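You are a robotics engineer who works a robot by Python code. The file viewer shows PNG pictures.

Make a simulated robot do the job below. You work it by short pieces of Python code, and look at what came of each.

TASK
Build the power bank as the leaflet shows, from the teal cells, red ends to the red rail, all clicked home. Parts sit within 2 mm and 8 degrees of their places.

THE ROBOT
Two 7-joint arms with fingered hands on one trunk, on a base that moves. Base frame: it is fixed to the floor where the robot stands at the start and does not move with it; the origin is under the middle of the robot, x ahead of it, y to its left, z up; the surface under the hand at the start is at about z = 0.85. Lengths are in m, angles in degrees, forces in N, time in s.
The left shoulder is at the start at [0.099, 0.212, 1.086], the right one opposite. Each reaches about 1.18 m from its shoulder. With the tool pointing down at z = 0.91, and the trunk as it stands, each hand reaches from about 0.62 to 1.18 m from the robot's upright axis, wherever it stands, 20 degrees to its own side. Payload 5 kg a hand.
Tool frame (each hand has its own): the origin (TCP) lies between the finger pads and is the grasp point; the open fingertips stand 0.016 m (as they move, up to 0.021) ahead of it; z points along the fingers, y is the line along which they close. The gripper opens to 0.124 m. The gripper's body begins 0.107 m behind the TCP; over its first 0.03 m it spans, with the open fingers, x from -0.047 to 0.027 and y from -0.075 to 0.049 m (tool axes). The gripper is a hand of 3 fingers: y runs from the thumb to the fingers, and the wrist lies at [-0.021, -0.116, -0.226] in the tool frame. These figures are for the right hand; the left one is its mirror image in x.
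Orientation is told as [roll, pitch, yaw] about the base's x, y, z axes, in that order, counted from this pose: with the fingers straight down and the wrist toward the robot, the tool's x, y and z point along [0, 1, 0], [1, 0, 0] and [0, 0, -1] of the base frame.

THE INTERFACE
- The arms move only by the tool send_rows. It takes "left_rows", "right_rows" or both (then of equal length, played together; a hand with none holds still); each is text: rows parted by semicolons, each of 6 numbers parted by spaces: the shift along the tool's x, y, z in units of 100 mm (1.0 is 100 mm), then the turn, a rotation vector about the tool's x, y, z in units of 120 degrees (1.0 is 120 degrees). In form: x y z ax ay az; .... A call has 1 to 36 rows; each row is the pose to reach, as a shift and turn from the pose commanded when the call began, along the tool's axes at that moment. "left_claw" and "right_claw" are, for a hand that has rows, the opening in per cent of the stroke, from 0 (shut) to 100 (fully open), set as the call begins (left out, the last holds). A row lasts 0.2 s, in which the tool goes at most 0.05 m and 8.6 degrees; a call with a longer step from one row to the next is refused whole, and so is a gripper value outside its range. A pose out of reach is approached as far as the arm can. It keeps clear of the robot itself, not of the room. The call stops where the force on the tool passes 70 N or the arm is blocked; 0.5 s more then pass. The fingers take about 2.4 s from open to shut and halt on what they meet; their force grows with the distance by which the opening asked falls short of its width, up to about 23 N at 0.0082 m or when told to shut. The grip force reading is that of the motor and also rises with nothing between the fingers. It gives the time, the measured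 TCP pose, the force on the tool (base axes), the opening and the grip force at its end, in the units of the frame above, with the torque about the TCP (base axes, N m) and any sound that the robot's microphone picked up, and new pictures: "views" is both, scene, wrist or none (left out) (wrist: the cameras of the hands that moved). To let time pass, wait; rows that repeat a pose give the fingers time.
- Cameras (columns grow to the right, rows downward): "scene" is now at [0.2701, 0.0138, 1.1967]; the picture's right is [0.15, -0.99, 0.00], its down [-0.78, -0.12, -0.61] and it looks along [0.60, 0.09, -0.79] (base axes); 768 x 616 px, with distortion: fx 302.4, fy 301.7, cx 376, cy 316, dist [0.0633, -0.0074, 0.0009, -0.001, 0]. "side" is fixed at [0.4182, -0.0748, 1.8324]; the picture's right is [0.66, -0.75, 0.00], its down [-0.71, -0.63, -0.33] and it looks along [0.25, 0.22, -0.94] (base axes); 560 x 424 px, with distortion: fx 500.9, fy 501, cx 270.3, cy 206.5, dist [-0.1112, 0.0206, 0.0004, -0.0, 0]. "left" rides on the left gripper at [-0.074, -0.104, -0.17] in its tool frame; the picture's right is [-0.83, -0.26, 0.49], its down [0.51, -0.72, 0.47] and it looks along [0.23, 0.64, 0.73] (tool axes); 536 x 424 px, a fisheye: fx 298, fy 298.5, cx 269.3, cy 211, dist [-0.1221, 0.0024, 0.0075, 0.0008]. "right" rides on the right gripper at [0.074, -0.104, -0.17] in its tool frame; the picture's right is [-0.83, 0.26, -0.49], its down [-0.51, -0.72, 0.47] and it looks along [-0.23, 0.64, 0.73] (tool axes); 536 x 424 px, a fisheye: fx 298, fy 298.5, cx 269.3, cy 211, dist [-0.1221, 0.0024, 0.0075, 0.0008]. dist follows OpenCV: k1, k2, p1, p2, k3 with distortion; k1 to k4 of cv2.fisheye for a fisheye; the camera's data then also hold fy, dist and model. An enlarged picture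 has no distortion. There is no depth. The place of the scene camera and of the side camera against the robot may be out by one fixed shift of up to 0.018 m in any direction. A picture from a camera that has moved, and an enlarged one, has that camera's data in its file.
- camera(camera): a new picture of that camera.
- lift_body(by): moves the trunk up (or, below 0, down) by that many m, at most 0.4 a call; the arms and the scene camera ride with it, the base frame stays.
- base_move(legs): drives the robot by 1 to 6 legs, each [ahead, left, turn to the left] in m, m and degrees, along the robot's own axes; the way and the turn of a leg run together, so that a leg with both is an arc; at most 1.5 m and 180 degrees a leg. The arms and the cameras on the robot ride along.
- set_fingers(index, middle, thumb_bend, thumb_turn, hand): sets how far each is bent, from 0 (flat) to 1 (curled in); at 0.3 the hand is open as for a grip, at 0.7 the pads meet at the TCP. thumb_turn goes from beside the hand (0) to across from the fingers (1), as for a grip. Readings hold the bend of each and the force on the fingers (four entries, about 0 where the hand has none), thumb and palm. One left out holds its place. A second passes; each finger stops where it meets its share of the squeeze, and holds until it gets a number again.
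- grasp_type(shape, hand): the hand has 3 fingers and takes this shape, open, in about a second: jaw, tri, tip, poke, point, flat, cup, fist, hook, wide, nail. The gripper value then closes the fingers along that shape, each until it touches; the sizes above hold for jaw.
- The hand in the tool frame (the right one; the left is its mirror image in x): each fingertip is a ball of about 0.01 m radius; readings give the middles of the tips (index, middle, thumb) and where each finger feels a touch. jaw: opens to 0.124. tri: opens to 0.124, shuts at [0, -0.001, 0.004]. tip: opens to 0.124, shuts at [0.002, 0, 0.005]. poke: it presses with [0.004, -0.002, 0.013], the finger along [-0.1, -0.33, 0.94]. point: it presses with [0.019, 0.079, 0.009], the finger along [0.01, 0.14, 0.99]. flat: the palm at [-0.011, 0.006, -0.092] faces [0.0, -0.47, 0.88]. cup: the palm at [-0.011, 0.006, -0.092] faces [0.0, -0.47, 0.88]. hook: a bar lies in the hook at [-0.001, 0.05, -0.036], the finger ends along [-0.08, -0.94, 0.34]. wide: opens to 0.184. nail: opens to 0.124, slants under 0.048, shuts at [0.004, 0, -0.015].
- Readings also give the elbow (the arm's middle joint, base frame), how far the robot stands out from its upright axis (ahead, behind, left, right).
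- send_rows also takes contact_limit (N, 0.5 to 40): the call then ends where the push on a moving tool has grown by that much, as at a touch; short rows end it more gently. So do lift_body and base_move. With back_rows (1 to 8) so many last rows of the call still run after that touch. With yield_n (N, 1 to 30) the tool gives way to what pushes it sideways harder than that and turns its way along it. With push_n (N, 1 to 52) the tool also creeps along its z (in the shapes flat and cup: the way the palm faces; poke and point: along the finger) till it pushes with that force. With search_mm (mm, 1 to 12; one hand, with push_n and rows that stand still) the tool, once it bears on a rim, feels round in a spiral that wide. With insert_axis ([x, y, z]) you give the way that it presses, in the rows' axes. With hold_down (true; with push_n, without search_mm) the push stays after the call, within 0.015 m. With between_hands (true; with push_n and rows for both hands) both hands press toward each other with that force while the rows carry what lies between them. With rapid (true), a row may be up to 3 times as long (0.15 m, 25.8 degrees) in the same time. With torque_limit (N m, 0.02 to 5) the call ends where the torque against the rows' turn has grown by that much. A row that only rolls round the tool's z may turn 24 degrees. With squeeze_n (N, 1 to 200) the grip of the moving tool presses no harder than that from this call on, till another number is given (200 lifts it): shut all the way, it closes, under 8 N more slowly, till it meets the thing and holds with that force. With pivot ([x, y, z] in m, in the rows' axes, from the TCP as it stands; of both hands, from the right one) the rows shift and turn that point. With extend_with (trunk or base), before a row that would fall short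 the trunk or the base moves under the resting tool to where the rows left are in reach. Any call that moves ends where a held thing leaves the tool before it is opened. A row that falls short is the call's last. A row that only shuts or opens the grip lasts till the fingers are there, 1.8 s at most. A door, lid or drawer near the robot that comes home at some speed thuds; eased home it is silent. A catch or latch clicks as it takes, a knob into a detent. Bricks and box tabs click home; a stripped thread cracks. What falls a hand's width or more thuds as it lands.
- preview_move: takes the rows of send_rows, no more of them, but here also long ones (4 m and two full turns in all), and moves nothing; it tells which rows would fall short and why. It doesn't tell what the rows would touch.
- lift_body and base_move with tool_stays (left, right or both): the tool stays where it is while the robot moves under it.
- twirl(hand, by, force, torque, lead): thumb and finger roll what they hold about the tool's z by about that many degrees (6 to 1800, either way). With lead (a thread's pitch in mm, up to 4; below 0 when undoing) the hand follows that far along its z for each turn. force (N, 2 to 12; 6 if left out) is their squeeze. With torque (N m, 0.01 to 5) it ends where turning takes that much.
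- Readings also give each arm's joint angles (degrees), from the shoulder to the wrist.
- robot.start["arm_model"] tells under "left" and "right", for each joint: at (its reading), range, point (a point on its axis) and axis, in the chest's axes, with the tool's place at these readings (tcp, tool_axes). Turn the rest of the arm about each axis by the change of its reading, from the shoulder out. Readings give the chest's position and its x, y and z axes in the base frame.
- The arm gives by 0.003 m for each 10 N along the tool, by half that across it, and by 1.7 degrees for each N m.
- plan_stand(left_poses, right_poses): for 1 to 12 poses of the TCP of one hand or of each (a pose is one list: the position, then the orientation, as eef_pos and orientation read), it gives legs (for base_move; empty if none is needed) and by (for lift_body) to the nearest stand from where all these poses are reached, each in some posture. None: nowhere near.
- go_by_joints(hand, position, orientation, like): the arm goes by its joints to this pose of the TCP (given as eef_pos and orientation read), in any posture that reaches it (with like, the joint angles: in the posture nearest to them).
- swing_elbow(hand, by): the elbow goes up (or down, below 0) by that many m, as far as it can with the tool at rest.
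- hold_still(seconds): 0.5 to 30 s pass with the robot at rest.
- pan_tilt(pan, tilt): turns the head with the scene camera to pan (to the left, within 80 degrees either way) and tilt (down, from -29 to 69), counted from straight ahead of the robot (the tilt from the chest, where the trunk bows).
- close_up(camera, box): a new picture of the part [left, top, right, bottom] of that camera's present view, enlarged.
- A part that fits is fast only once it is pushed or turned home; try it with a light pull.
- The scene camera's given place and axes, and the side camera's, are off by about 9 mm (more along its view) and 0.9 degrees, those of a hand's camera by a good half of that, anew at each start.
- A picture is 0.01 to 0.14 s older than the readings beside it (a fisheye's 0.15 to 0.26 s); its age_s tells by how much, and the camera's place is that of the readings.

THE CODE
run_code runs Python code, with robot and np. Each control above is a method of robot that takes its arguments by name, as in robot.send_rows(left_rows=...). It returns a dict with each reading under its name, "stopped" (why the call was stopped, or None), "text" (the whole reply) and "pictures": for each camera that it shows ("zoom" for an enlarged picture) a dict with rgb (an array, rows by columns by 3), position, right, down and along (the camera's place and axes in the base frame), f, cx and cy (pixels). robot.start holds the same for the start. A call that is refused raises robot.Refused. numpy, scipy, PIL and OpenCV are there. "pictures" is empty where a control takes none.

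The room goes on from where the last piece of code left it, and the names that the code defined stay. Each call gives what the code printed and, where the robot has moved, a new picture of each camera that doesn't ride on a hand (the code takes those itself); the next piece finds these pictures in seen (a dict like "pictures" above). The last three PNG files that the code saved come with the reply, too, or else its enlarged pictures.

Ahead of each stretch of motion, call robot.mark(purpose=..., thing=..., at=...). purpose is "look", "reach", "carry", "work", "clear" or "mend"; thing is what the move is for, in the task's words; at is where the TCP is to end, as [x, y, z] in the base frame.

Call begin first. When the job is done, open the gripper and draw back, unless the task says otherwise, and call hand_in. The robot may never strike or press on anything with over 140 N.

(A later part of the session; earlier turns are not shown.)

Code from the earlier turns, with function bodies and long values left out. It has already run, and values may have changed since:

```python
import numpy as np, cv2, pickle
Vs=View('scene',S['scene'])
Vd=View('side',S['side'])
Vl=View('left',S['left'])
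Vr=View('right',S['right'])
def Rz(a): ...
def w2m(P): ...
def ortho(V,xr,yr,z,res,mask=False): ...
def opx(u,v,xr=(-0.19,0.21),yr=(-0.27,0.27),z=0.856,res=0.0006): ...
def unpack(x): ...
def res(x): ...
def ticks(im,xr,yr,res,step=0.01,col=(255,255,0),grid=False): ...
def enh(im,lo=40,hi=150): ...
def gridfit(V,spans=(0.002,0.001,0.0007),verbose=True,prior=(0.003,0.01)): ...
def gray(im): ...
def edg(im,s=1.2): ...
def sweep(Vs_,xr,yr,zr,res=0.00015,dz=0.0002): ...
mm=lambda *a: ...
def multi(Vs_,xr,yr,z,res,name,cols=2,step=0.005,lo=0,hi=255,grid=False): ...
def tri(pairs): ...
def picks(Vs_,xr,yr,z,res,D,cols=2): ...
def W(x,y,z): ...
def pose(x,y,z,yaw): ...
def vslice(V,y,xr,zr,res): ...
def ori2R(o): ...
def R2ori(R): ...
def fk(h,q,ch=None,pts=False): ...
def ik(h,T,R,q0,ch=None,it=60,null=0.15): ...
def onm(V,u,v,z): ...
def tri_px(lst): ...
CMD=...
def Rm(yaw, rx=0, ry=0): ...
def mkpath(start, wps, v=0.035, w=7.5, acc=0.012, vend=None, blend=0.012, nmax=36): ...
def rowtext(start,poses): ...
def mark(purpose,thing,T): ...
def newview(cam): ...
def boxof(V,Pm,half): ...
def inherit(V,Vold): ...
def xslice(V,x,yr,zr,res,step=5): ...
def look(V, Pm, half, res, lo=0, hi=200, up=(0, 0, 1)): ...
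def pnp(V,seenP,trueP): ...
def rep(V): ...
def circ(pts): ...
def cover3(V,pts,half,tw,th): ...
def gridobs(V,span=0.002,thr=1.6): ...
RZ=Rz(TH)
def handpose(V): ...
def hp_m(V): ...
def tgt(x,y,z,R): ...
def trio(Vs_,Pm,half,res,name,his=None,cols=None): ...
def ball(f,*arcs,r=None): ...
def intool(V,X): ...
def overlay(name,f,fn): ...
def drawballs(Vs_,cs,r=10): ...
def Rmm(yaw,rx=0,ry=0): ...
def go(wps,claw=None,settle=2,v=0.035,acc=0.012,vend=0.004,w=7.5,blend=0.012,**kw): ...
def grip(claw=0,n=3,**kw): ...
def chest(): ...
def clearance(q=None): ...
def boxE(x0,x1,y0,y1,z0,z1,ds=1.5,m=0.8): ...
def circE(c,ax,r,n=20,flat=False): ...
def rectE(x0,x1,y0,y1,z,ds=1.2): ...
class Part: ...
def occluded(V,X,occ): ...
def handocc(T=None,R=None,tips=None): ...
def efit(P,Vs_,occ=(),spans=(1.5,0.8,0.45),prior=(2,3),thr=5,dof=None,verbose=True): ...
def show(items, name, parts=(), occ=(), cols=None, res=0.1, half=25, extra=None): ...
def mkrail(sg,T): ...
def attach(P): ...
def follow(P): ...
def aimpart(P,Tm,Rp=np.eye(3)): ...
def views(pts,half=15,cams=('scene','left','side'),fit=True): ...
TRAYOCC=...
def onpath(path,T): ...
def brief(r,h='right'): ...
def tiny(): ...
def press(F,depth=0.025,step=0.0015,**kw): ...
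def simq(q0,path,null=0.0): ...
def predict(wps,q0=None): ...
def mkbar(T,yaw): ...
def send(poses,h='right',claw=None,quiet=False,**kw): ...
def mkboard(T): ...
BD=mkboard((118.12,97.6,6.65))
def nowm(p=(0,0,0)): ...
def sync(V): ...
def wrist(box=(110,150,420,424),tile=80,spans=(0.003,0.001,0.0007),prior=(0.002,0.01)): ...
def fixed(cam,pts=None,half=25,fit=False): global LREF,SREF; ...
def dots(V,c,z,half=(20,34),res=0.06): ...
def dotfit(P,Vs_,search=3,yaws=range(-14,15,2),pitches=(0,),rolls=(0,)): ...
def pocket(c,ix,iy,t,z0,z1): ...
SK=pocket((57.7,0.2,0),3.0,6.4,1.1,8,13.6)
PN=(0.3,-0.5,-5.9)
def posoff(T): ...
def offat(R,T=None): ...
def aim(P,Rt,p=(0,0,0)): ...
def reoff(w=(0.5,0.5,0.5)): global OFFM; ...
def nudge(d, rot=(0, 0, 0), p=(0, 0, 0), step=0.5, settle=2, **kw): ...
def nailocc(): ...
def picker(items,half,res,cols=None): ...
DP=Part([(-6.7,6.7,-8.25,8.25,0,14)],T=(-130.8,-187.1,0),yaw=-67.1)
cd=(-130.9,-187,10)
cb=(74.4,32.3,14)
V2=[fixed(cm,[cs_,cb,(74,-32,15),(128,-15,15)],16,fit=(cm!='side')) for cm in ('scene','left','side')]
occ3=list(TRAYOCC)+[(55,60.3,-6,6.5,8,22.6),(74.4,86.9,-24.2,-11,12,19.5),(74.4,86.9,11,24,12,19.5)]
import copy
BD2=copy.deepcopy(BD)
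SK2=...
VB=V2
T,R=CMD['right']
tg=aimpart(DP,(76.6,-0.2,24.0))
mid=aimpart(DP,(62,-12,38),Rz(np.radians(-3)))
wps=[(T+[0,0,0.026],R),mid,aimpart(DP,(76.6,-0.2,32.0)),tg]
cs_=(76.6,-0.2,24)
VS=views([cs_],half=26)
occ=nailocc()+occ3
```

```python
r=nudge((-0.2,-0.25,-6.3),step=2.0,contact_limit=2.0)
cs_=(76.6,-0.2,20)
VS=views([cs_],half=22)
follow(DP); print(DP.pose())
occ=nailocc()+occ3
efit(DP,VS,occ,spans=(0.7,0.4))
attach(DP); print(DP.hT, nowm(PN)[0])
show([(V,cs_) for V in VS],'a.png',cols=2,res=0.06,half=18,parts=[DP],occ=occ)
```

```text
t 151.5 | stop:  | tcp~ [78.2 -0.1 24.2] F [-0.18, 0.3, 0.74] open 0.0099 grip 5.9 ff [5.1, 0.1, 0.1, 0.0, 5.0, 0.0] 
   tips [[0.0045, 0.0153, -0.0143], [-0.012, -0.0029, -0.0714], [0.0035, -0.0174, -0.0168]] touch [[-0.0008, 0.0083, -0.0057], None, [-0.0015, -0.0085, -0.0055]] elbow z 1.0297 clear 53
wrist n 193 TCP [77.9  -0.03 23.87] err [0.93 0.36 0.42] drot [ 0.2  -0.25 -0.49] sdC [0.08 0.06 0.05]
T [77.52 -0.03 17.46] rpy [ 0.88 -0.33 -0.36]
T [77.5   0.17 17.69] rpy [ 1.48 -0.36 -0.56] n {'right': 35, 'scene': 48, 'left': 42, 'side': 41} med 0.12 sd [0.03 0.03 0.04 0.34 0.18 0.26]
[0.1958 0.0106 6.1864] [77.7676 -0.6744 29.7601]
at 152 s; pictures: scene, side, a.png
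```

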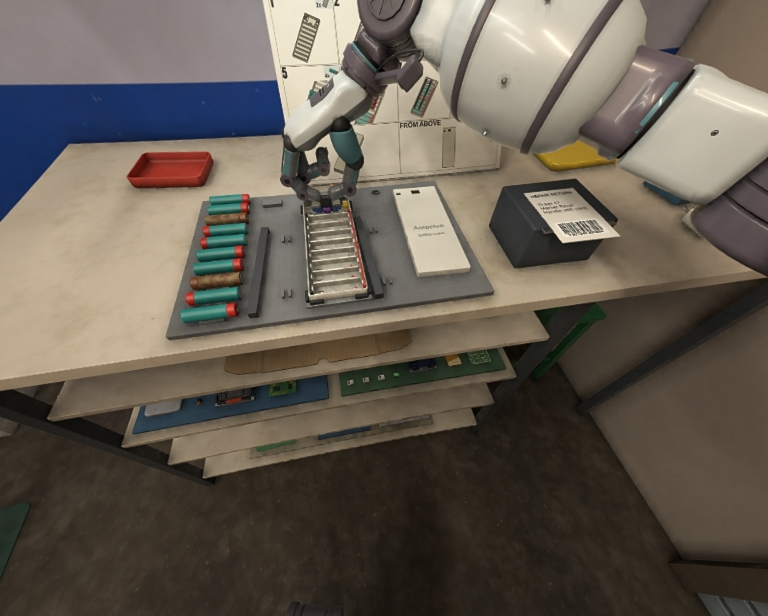

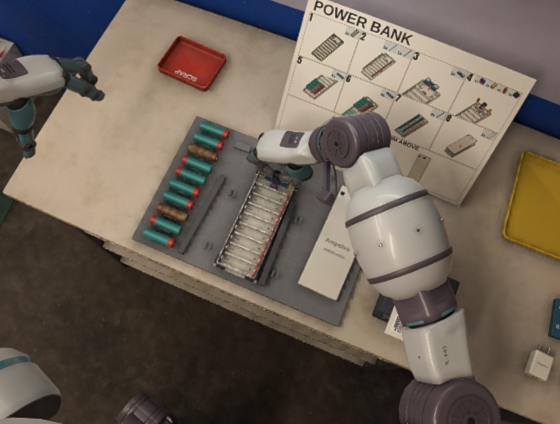

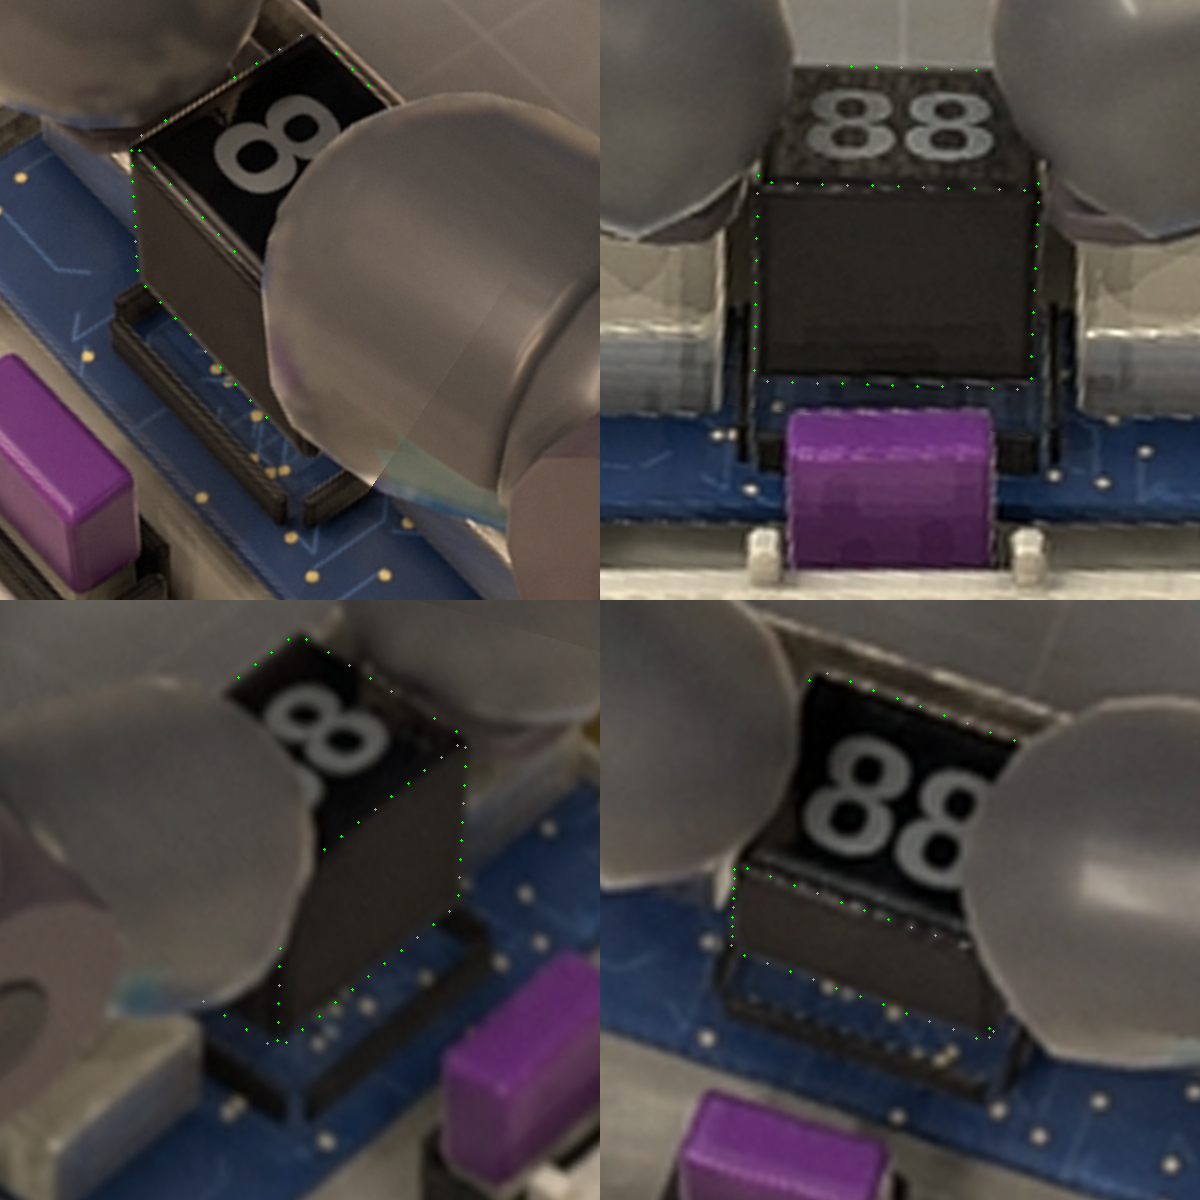

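```python
r=nudge((-0.8,-0.25,-1.0),step=0.7,contact_limit=2.0)
V=wrist(); sync(V); follow(DP); print(DP.pose()); tiny()
```

```text
t 152.7 | stop:  | tcp~ [77.2 -2.3 22.1] F [0.19, -0.15, -0.61] open 0.0099 grip 5.3 ff [5.1, 0.0, 0.1, 0.0, 5.2, 0.0] 
   tips [[0.0045, 0.0153, -0.0143], [-0.012, -0.0029, -0.0714], [0.0035, -0.0174, -0.0168]] touch [[-0.0018, 0.0071, -0.0058], None, [-0.0019, -0.0093, -0.0063]] elbow z 1.0317 clear 51
wrist n 187 TCP [76.78 -1.   21.9 ] err [ 0.61 -0.34 -0.55] drot [ 0.2  -0.24 -0.49] sdC [0.09 0.07 0.06]
T [76.37 -0.79 15.72] rpy [ 1.49 -0.35 -0.55]
at 153 s; pictures: scene, side
```

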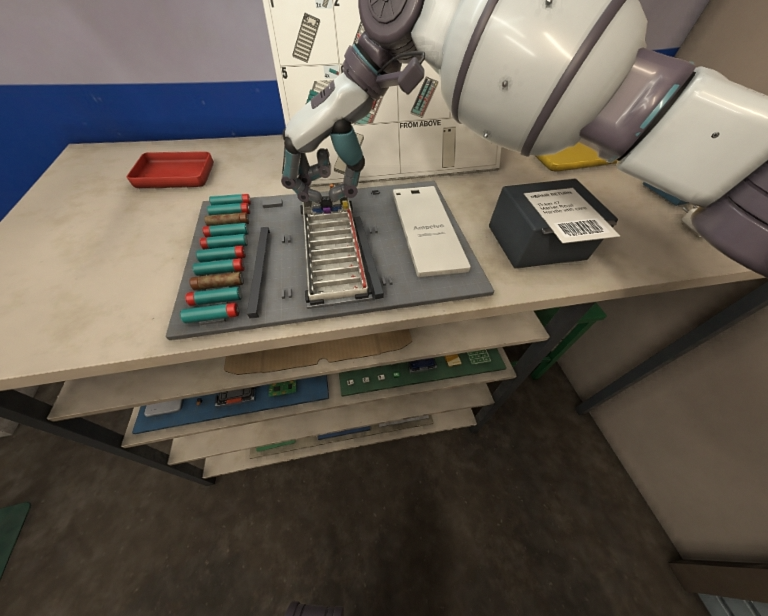

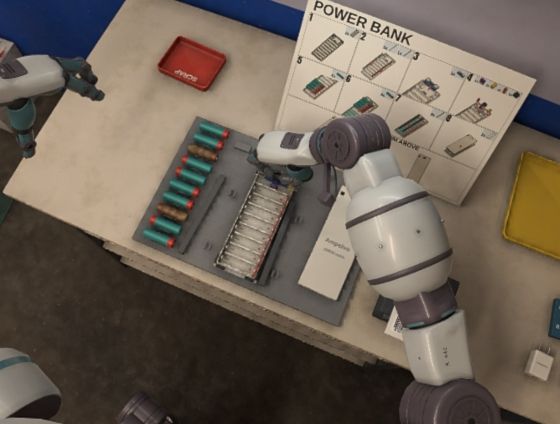

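```python
T,R=CMD['right']; d=RZ@np.array([0.1,0.5,0])/1000
p=[(T+d,R)]*2+[(T+d+[0,0,-0.0007*k],R) for k in range(1,9)]
r=send(p,contact_limit=2.5)
VS=views([cs_],half=22)
follow(DP); print(DP.pose())
occ=nailocc()+occ3+[(68.6,69.3,-8.5,8.2,12,15.6),(69.9,83.3,8.6,9.4,12,15.6),(69.9,83.3,-9.8,-9.0,12,15.6)]
efit(DP,VS,occ,spans=(0.9,0.6,0.4))
attach(DP); print(DP.hT, nowm(PN)[0])
show([(V,cs_) for V in VS],'a.png',cols=2,res=0.06,half=18,parts=[DP],occ=occ)
```

```text
t 155.4 | stop: stopped in row 10 (right hand): the force on the tool changed by as much as was asked; the commanded pose now lies on the row's line, as far along as  | tcp~ [78.4 -1.6 19.3] F [0.1, 0.3, 0.6] open 0.0099 grip 5.8 ff [5.2, 0.1, 0.0, 0.1, 5.3, 0.1] 
   tips [[0.0045, 0.0153, -0.0143], [-0.012, -0.0029, -0.0714], [0.0035, -0.0174, -0.0168]] touch [[-0.0002, 0.008, -0.0067], None, [-0.002, -0.009, -0.0052]] elbow z 1.0288 clear 48
wrist n 182 TCP [76.18  0.19 18.19] err [-0.1   0.34 -1.13] drot [ 0.18 -0.23 -0.5 ] sdC [0.08 0.06 0.05]
T [75.77  0.39 12.02] rpy [ 1.47 -0.34 -0.57]
T [75.49  0.39 12.51] rpy [ 1.86  1.45 -0.44] n {'right': 24, 'scene': 36, 'left': 28, 'side': 27} med 0.11 sd [0.05 0.04 0.06 0.44 0.29 0.27]
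[0.4951 0.0036 5.7063] [76.0425 -0.4528 24.083 ]
at 155 s; pictures: scene, side, a.png
```

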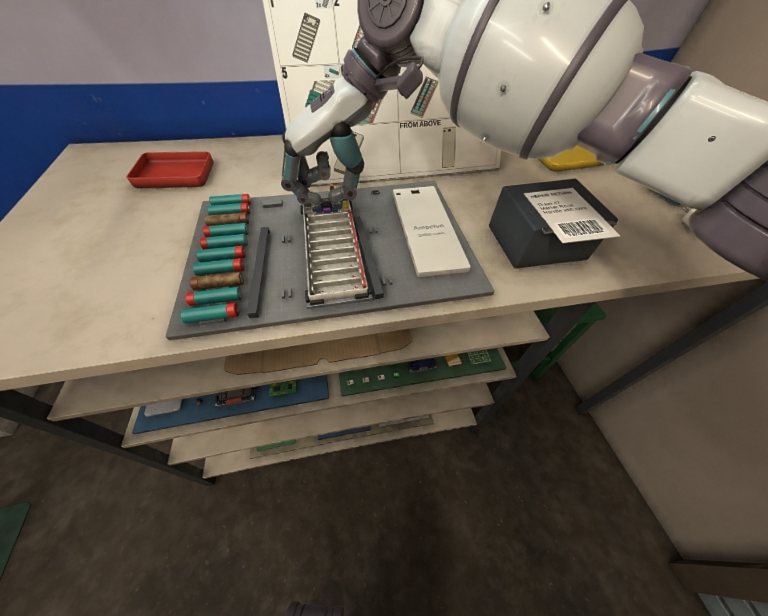

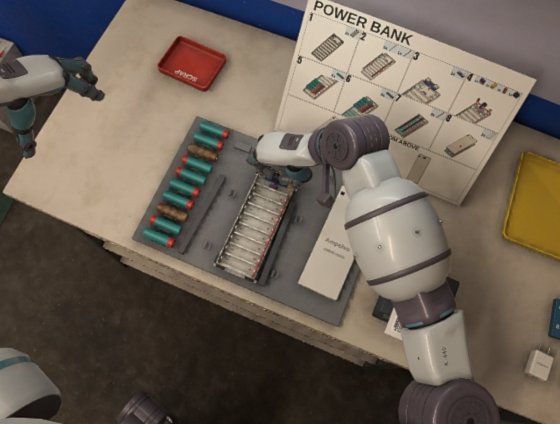

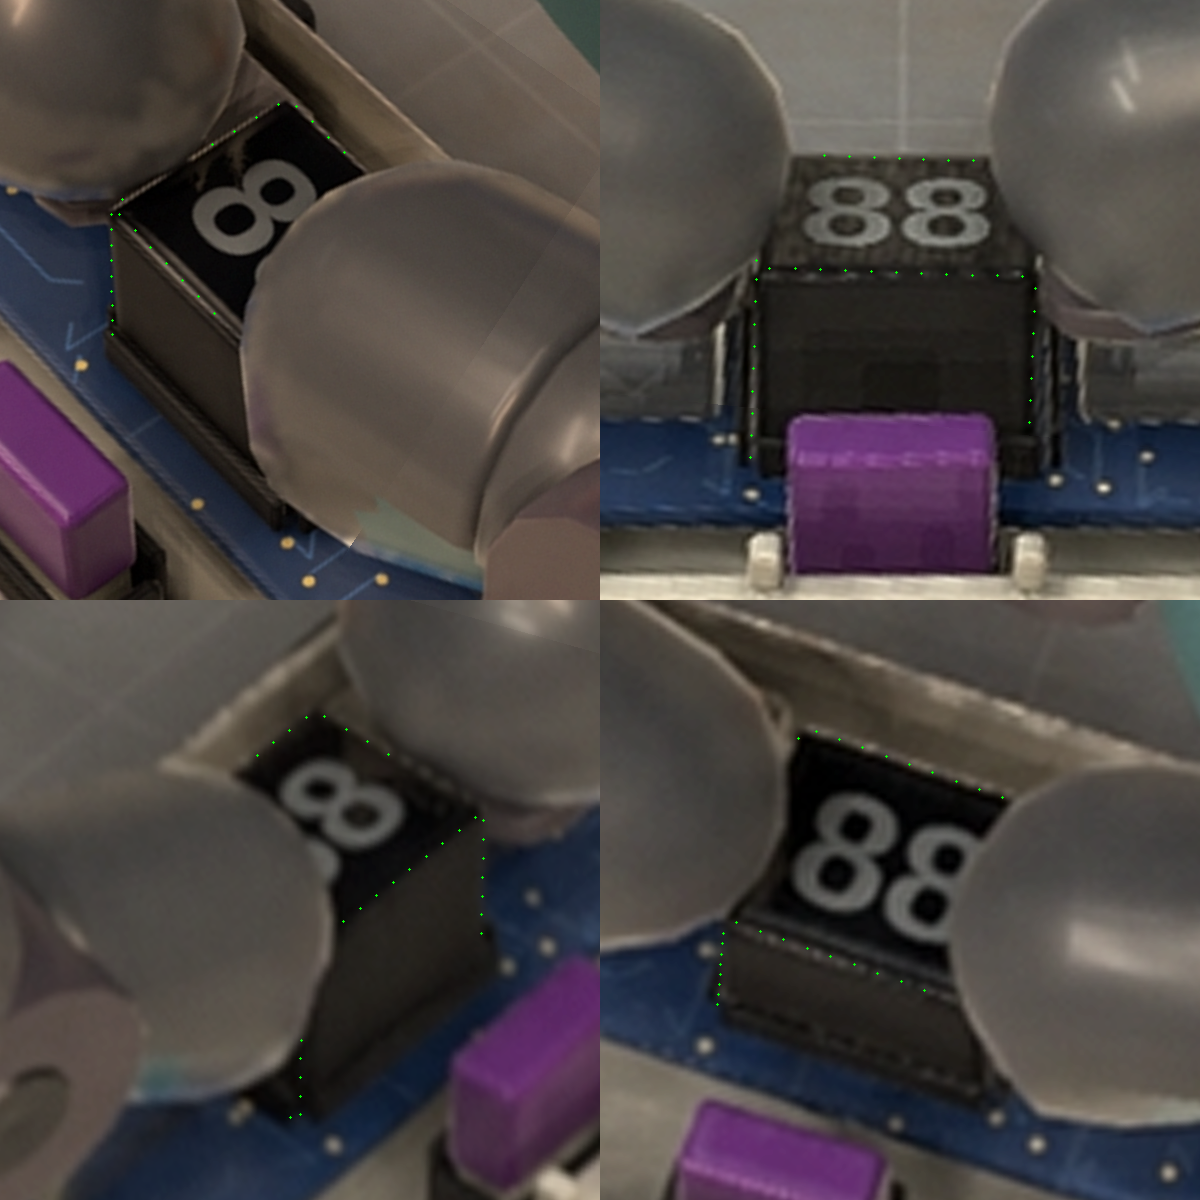

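```python
def mkbutton(T): return Part(extra=circE((0,0,22.5),(0,0,1),3.35,14)+circE((0,0,17),(0,0,1),4.5,16),cyl=[((0,0,4.5),(0,0,16.5),4.5),((0,0,19.5),(0,0,22),3.35)],T=T)
BU=mkbutton((128.2,-14.7,0)); efit(BU,VB+[Vs,Vd,Vl,Vr],list(TRAYOCC),spans=(0.8,0.5,0.35),dof=(1,1,1,1,1,0))
cb=(128.2,-14.7,14)
show([(V,cb) for V in VB+[Vr]],'b.png',cols=2,res=0.055,half=15,parts=[BU])
reoff((0.3,0.3,0.7))
T,R=CMD['right']
mark('clear','display',T+[0,0,0.012])
p=[(T+[0,0,z/1000],R) for z in (0,0.5,3,7,12)]
r=send(p,claw=13,quiet=True)
PBU=np.array([1.0,-1.3,-5.9]); Rb=Rmm(90,3)
tg=aim((BU.T[0],BU.T[1],25.0),Rb,PBU)
wps=[aim((100,-7,42),Rb,PBU),aim((BU.T[0],BU.T[1],36),Rb,PBU),tg]
mark('reach','orange button',aim((BU.T[0],BU.T[1],20.3),Rb,PBU)[0])
r=go(wps,claw=7,v=0.02,acc=0.008,blend=0.008)
cb=(128.2,-14.7,20)
VS=views([cb,(76,0,22)],half=22)
print(nowm(PBU)[0])
efit(DP,VS,nailocc()+occ3+[(68.2,69.0,-8.5,8.2,12,15.6),(69.9,83.3,8.6,9.4,12,15.6),(69.9,83.3,-9.8,-9.0,12,15.6)],spans=(0.9,0.6,0.4))
show([(V,cb) for V in VS],'a.png',cols=2,res=0.07,half=20,parts=[BU],occ=nailocc())
```

```text
T [128.37 -14.78  -0.24] rpy [-0.1  -0.56 -0.  ] n {'scene': 51, 'left': 37, 'side': 49, 'right': 48} med 0.09 sd [0.03 0.02 0.04 0.14 0.25 3.  ]
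t 159.4 | stop:  | tcp~ [129.4 -14.2  19.9] F [-0.06, -0.11, -0.02] open 0.0085 grip 0.2 ff [0.0, 0.0, 0.0, 0.0, 0.0, 0.1] 
   tips [[0.0059, 0.0141, -0.0149], [-0.0136, -0.0041, -0.0564], [0.0026, -0.0149, -0.0154]] touch None elbow z 1.0264 clear 46
wrist n 163 TCP [129.73 -13.81  19.43] err [ 0.36 -0.64  0.25] drot [ 0.28 -0.01 -0.31] sdC [0.15 0.08 0.08]
[128.7202 -15.4424  25.2424]
T [75.74 -0.07 12.4 ] rpy [-0.77 -0.59 -0.2 ] n {'right': 53, 'scene': 54, 'left': 54, 'side': 64} med 0.08 sd [0.03 0.02 0.03 0.23 0.22 0.21]
at 159 s; pictures: scene, side, b.png, a.png
```

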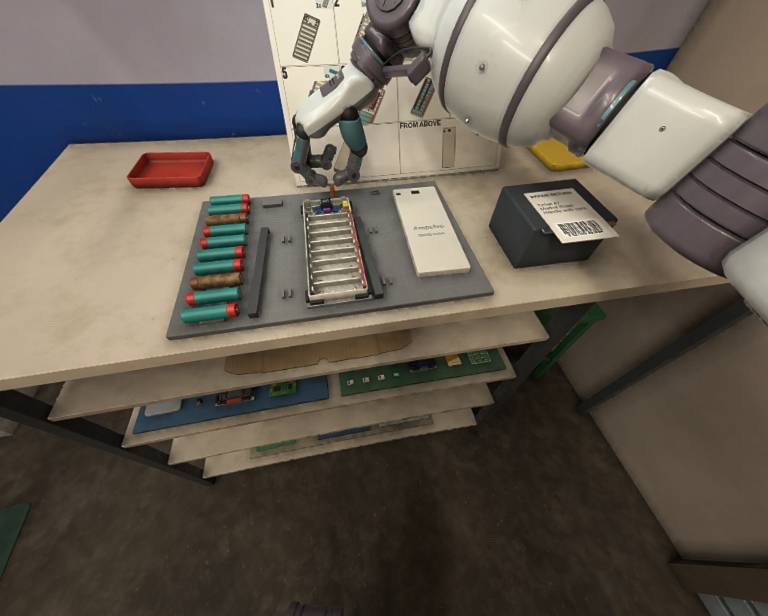

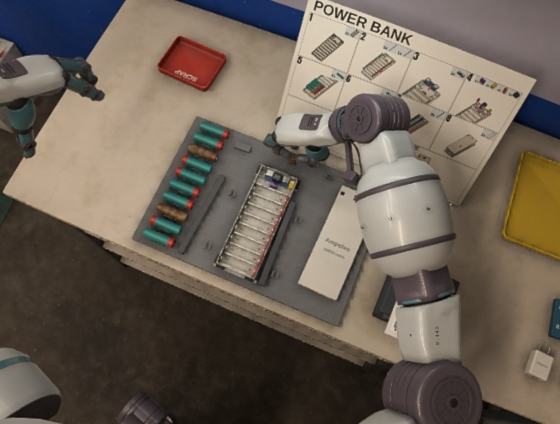

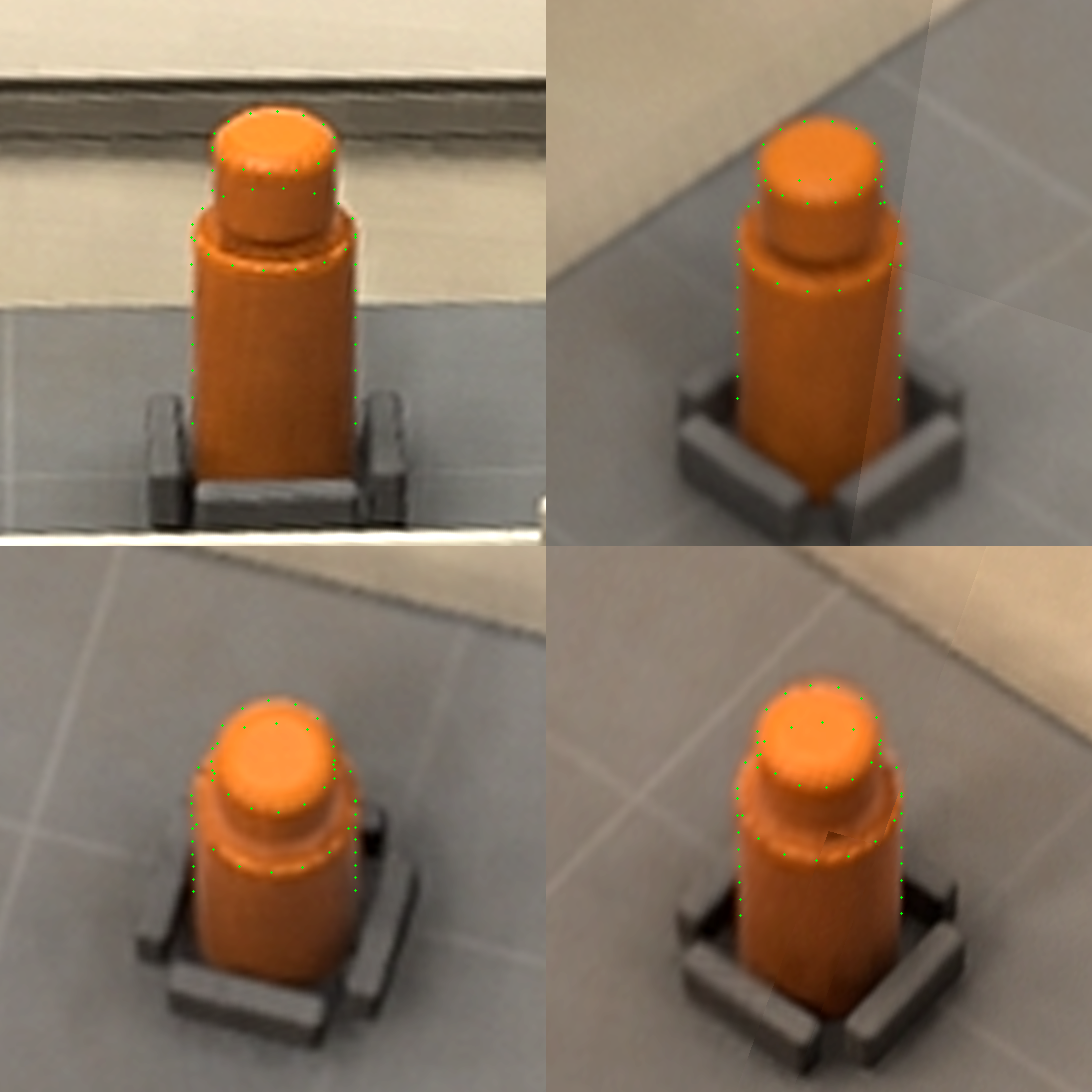

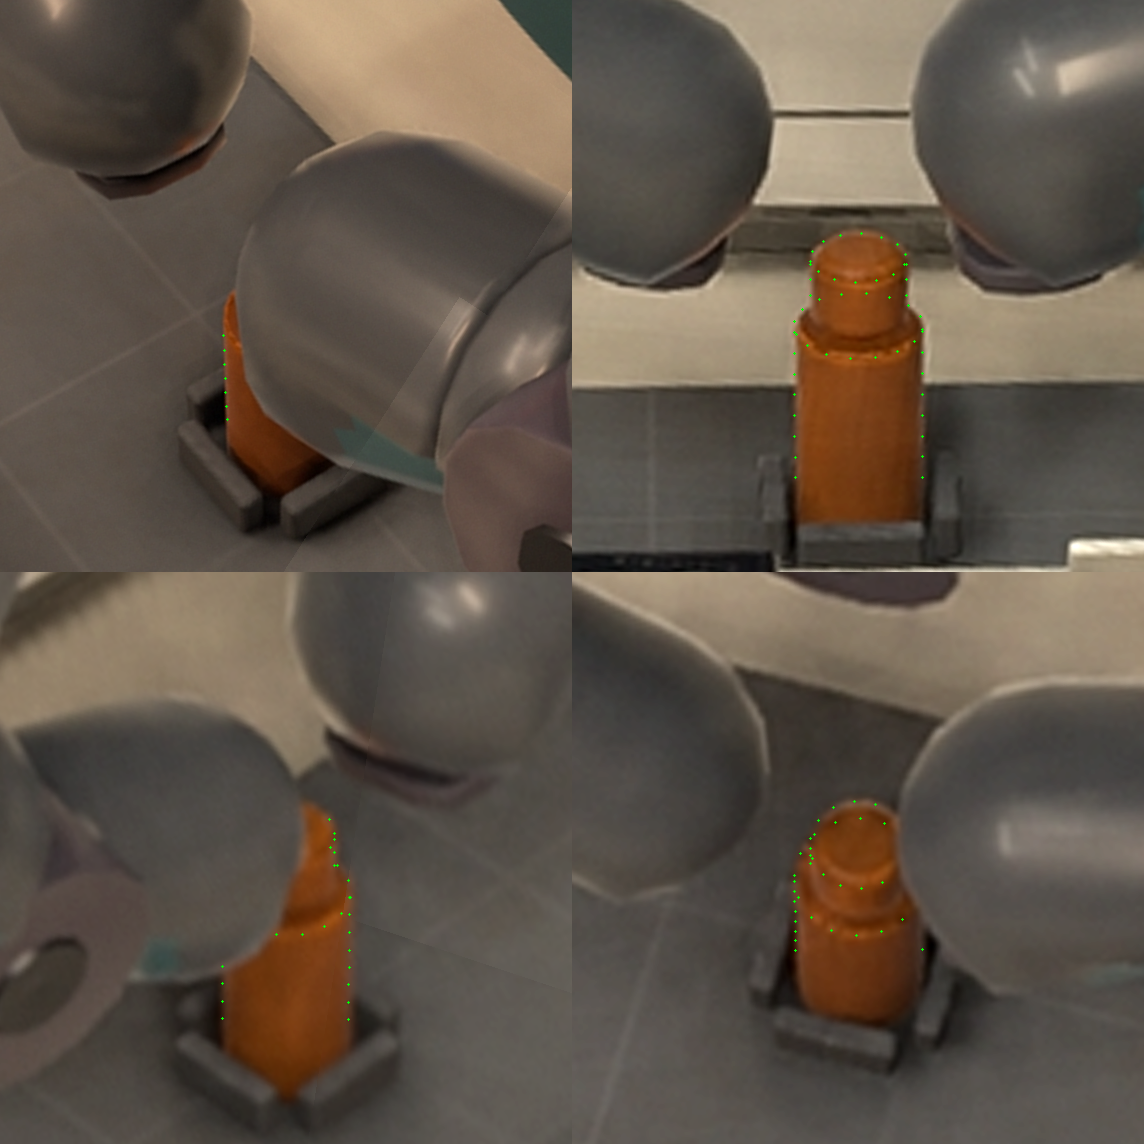

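```python
r=nudge((-0.4,0.5,-5.0),step=1.8)
V=wrist(); sync(V); print(nowm(PBU)[0])
VS=[V]+[fixed(cm,[cb,(74.4,32.3,14)],14,fit=(cm!='side')) for cm in ('scene','left','side')]
occ4=list(TRAYOCC)+[(74,86.9,11,24,12,19.5),(69,83,-8.3,8.3,12,26.5)]+nailocc()
PBT=pocket((74.2,32.3,0),4.95,4.95,0.85,8,15); efit(PBT,VS,occ4,spans=(0.7,0.5,0.35),dof=(1,1,0,0,0,0))
show([(V,cb) for V in VS[1:]]+[(V,(74.3,32.3,14)) for V in VS[1:]],'a.png',cols=3,res=0.06,half=14,parts=[PBT],occ=occ4)
```

```text
t 160.7 | stop:  | tcp~ [128.7 -13.   15.7] F [-0.11, 0.08, 0.5] open 0.0085 grip 0.0 ff [0.1, 0.0, 0.0, 0.1, 0.1, 0.0] 
   tips [[0.0059, 0.0141, -0.0149], [-0.0136, -0.0041, -0.0564], [0.0026, -0.0149, -0.0154]] touch None elbow z 1.0224 clear 43
wrist n 155 TCP [128.38 -13.27  15.02] err [-0.6  -0.6   0.85] drot [ 0.27 -0.21 -0.32] sdC [0.12 0.07 0.07]
[127.3456 -14.9029  20.8347]
T [74.   32.23  0.  ] rpy [0. 0. 0.] n {'right': 65, 'scene': 76, 'left': 43, 'side': 96} med 0.09 sd [0.02 0.02 2.   3.   3.   3.  ]
at 161 s; pictures: scene, side, a.png
```

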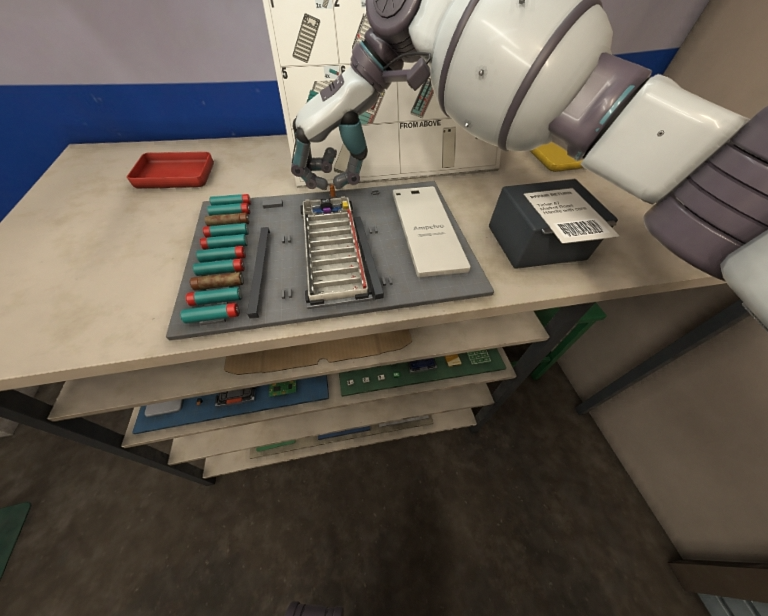

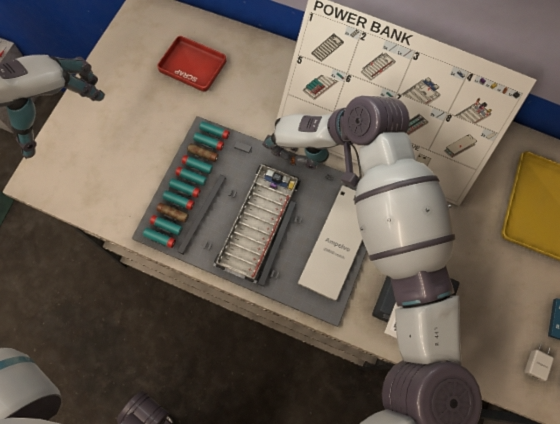

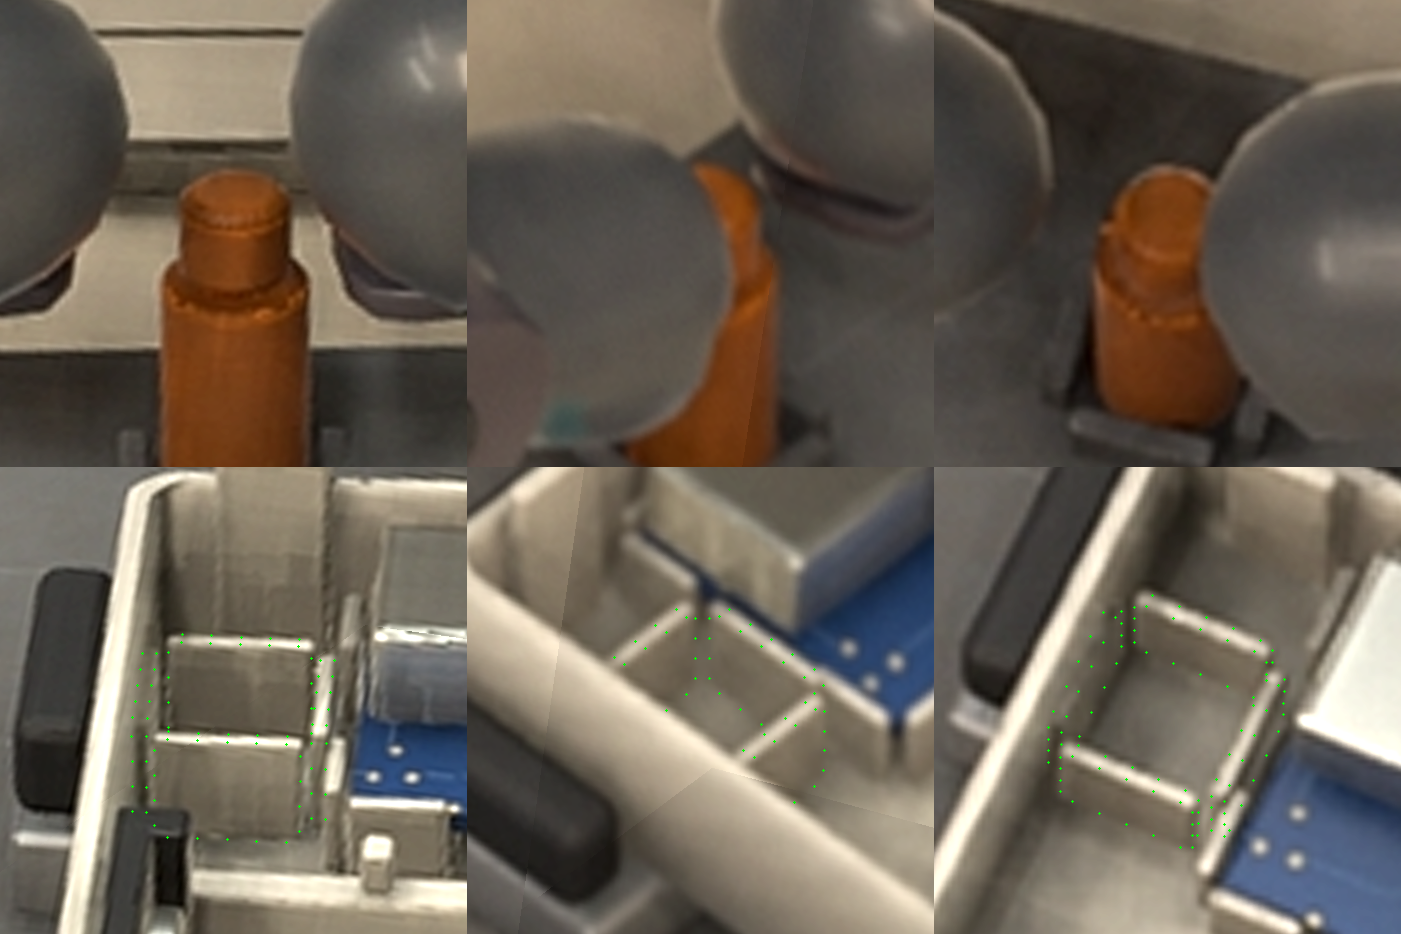

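```python
r=nudge((0.7,0.1,-0.9),step=0.7)
V=wrist(); sync(V); print(nowm(PBU)[0]); tiny()
```

```text
t 161.8 | stop:  | tcp~ [130.5 -13.   13.8] F [-0.01, 0.03, -0.53] open 0.0085 grip 0.1 ff [0.0, 0.1, 0.1, 0.0, 0.0, 0.0] 
   tips [[0.0059, 0.0141, -0.0149], [-0.0136, -0.0041, -0.0564], [0.0026, -0.0149, -0.0154]] touch None elbow z 1.0269 clear 41
wrist n 148 TCP [129.37 -13.56  14.2 ] err [-0.31 -0.99  0.93] drot [ 0.26 -0.08 -0.33] sdC [0.15 0.08 0.09]
[128.3506 -15.1866  20.0162]
at 162 s; pictures: scene, side
```

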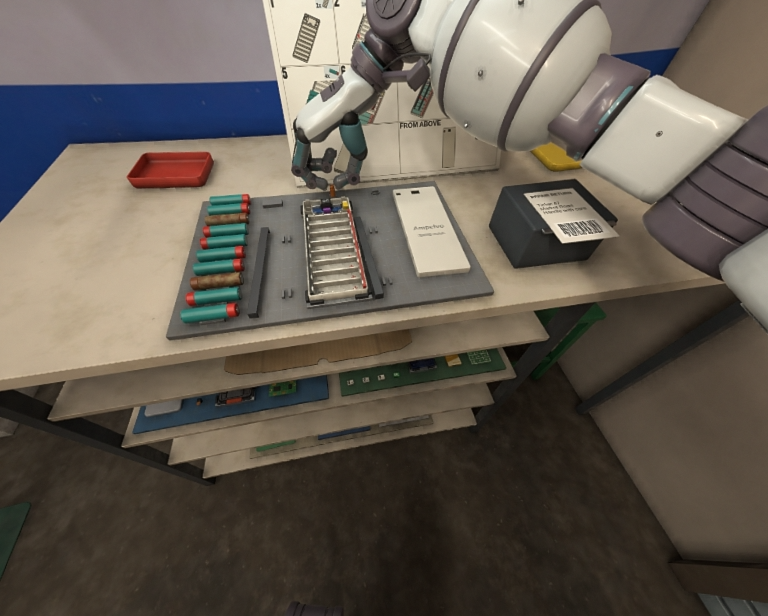

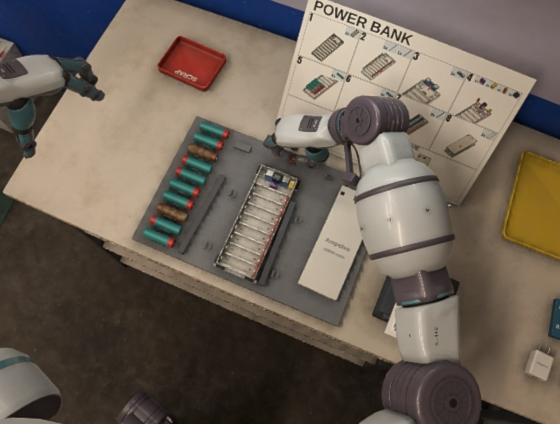

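```python
r=grip(0,n=4,squeeze_n=5)
cb=(128.2,-14.7,14)
VS=views([cb],half=22)
occ=nailocc()+[(121.5,123,-19,-10,0,4),(123,133,-21.5,-20,0,4),(123,133,-9.5,-8,0,4)]
efit(BU,VS,occ,spans=(1.2,0.7,0.4),dof=(1,1,1,1,1,0),prior=(2,6))
attach(BU); print(BU.hT,BU.pt((0,0,20)), nowm(PBU)[0])
show([(V,cb) for V in VS],'a.png',cols=2,res=0.06,half=17,parts=[BU],occ=occ)
```

```text
t 163.6 | stop:  | tcp~ [130.4 -13.2  14. ] F [-0.06, -0.17, 0.41] open 0.0005 grip 5.1 ff [3.3, 0.0, 0.1, 0.1, 3.8, 0.0] 
   tips [[0.0061, 0.0112, -0.0142], [-0.0133, -0.0038, -0.0681], [0.0027, -0.0116, -0.0154]] touch [[0.0026, 0.0028, -0.0066], None, [0.002, -0.0039, -0.0064]] elbow z 1.0269 clear 41
wrist n 150 TCP [129.38 -13.66  14.35] err [-0.29 -1.09  1.07] drot [ 0.27 -0.11 -0.33] sdC [0.17 0.09 0.09]
T [127.76 -14.14   0.01] rpy [ 0.08 -0.18 -0.  ] n {'right': 1, 'scene': 35, 'left': 6, 'side': 8} med 0.06 sd [0.07 0.05 0.08 0.45 0.48 6.  ]
[ 1.6475 -1.3082 14.2839] [127.6935 -14.1688  20.0118] [128.3612 -15.2852  20.1647]
at 164 s; pictures: scene, side, a.png
```

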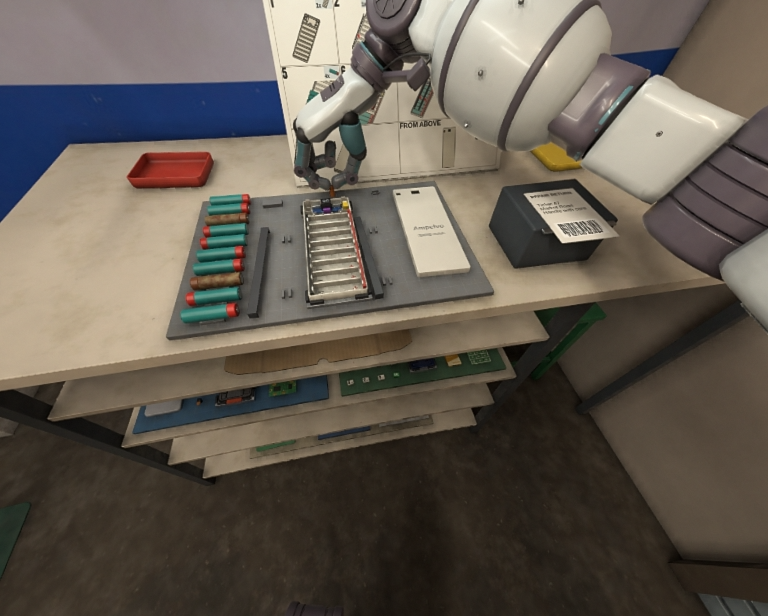

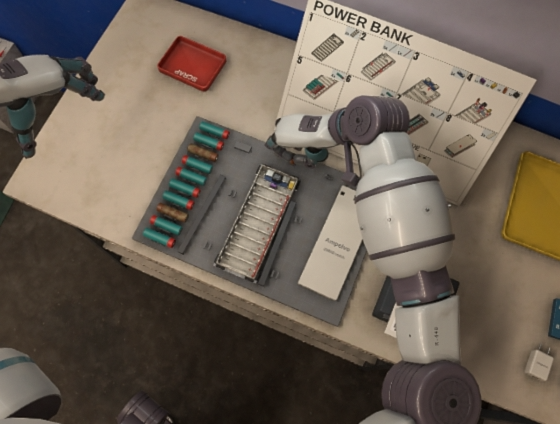

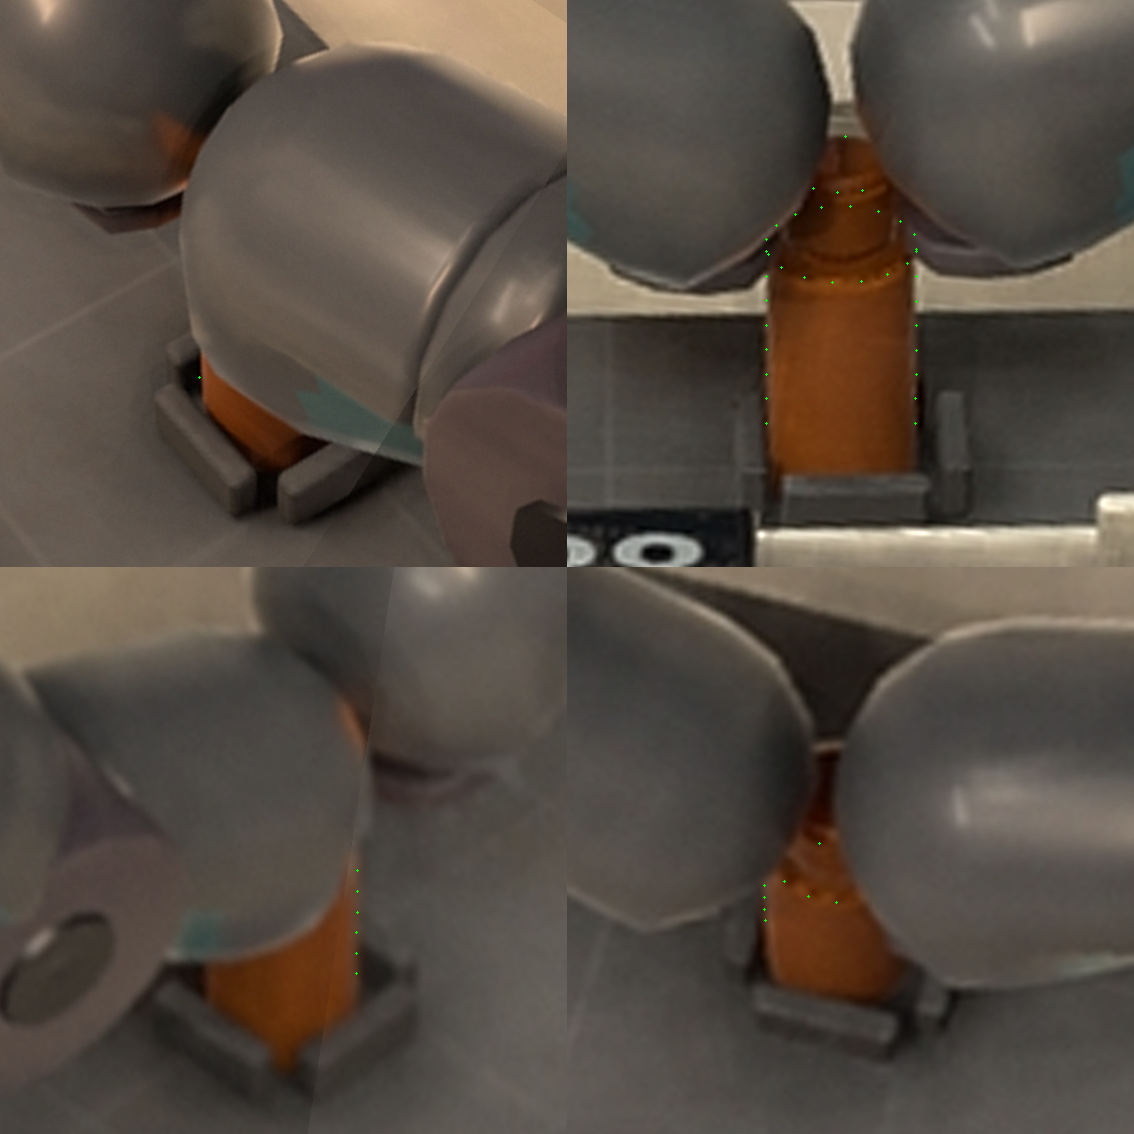

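```python
reoff((0.2,0.2,0.2))
BU.R=np.eye(3); attach(BU)
T,R=CMD['right']
tg=aimpart(BU,(74.0,32.25,21.5))
wps=[(T+[0,0,0.012],R),aimpart(BU,(122,-9,32)),aimpart(BU,(77,29.5,32)),aimpart(BU,(74.0,32.25,27)),tg]
predict(wps)
mark('carry','orange button',aimpart(BU,(74.0,32.25,8))[0])
r=go(wps,v=0.018,acc=0.004,blend=0.006)
cb=(74,32.25,27)
VS=views([cb,(74,32,12)],half=22)
follow(BU); print(BU.pose())
def mkbutton(T): return Part(extra=circE((0,0,17),(0,0,1),4.4,16)+circE((0,0,0.1),(0,0,-1),4.4,20),cyl=[((0,0,0.6),(0,0,16.5),4.45)],T=T)
B2=mkbutton(BU.T); B2.R=BU.R.copy(); BU=B2
occ=nailocc()+list(TRAYOCC)+[(69,83,-8.3,8.3,12,26.5)]
efit(BU,VS,occ,spans=(1.5,0.8,0.4),dof=(1,1,1,1,1,0),prior=(2,6))
attach(BU); print(BU.hT,BU.pt((0,0,20)), nowm(PBU)[0])
show([(V,cb) for V in VS],'a.png',cols=2,res=0.07,half=21,parts=[BU],occ=occ)
```

```text
pred q [118.  13. -74.  81. 107. -73. -44.] elbow z 1.033 min clear 58 min margin 34 err 0.0000
t 166.1 | stop:  | tcp~ [76.9 31.7 35.8] F [-0.05, 0.11, -0.54] open 0.0001 grip 5.5 ff [3.3, 0.1, 0.0, 0.1, 3.6, 0.1] 
   tips [[0.0061, 0.0112, -0.0142], [-0.0135, -0.0025, -0.0691], [0.0027, -0.0116, -0.0154]] touch [[0.002, 0.0027, -0.0057], None, [0.0022, -0.0041, -0.0069]] elbow z 1.033 clear 57
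wrist n 182 TCP [76.04 32.15 36.06] err [ 0.42 -0.58  0.22] drot [ 0.37 -0.21 -0.1 ] sdC [0.07 0.09 0.06]
T [74.47 31.76 21.71] rpy [ 0.37 -0.21 -0.1 ]
T [74.15 31.79 22.01] rpy [-0.85  0.93 -0.12] n {'right': 9, 'scene': 41, 'left': 15, 'side': 16} med 0.08 sd [0.06 0.04 0.07 0.35 0.5  6.  ]
[ 1.9658 -1.259  13.9896] [74.4733 32.0902 42.003 ] [74.9973 30.4856 41.8597]
at 166 s; pictures: scene, side, a.png
```

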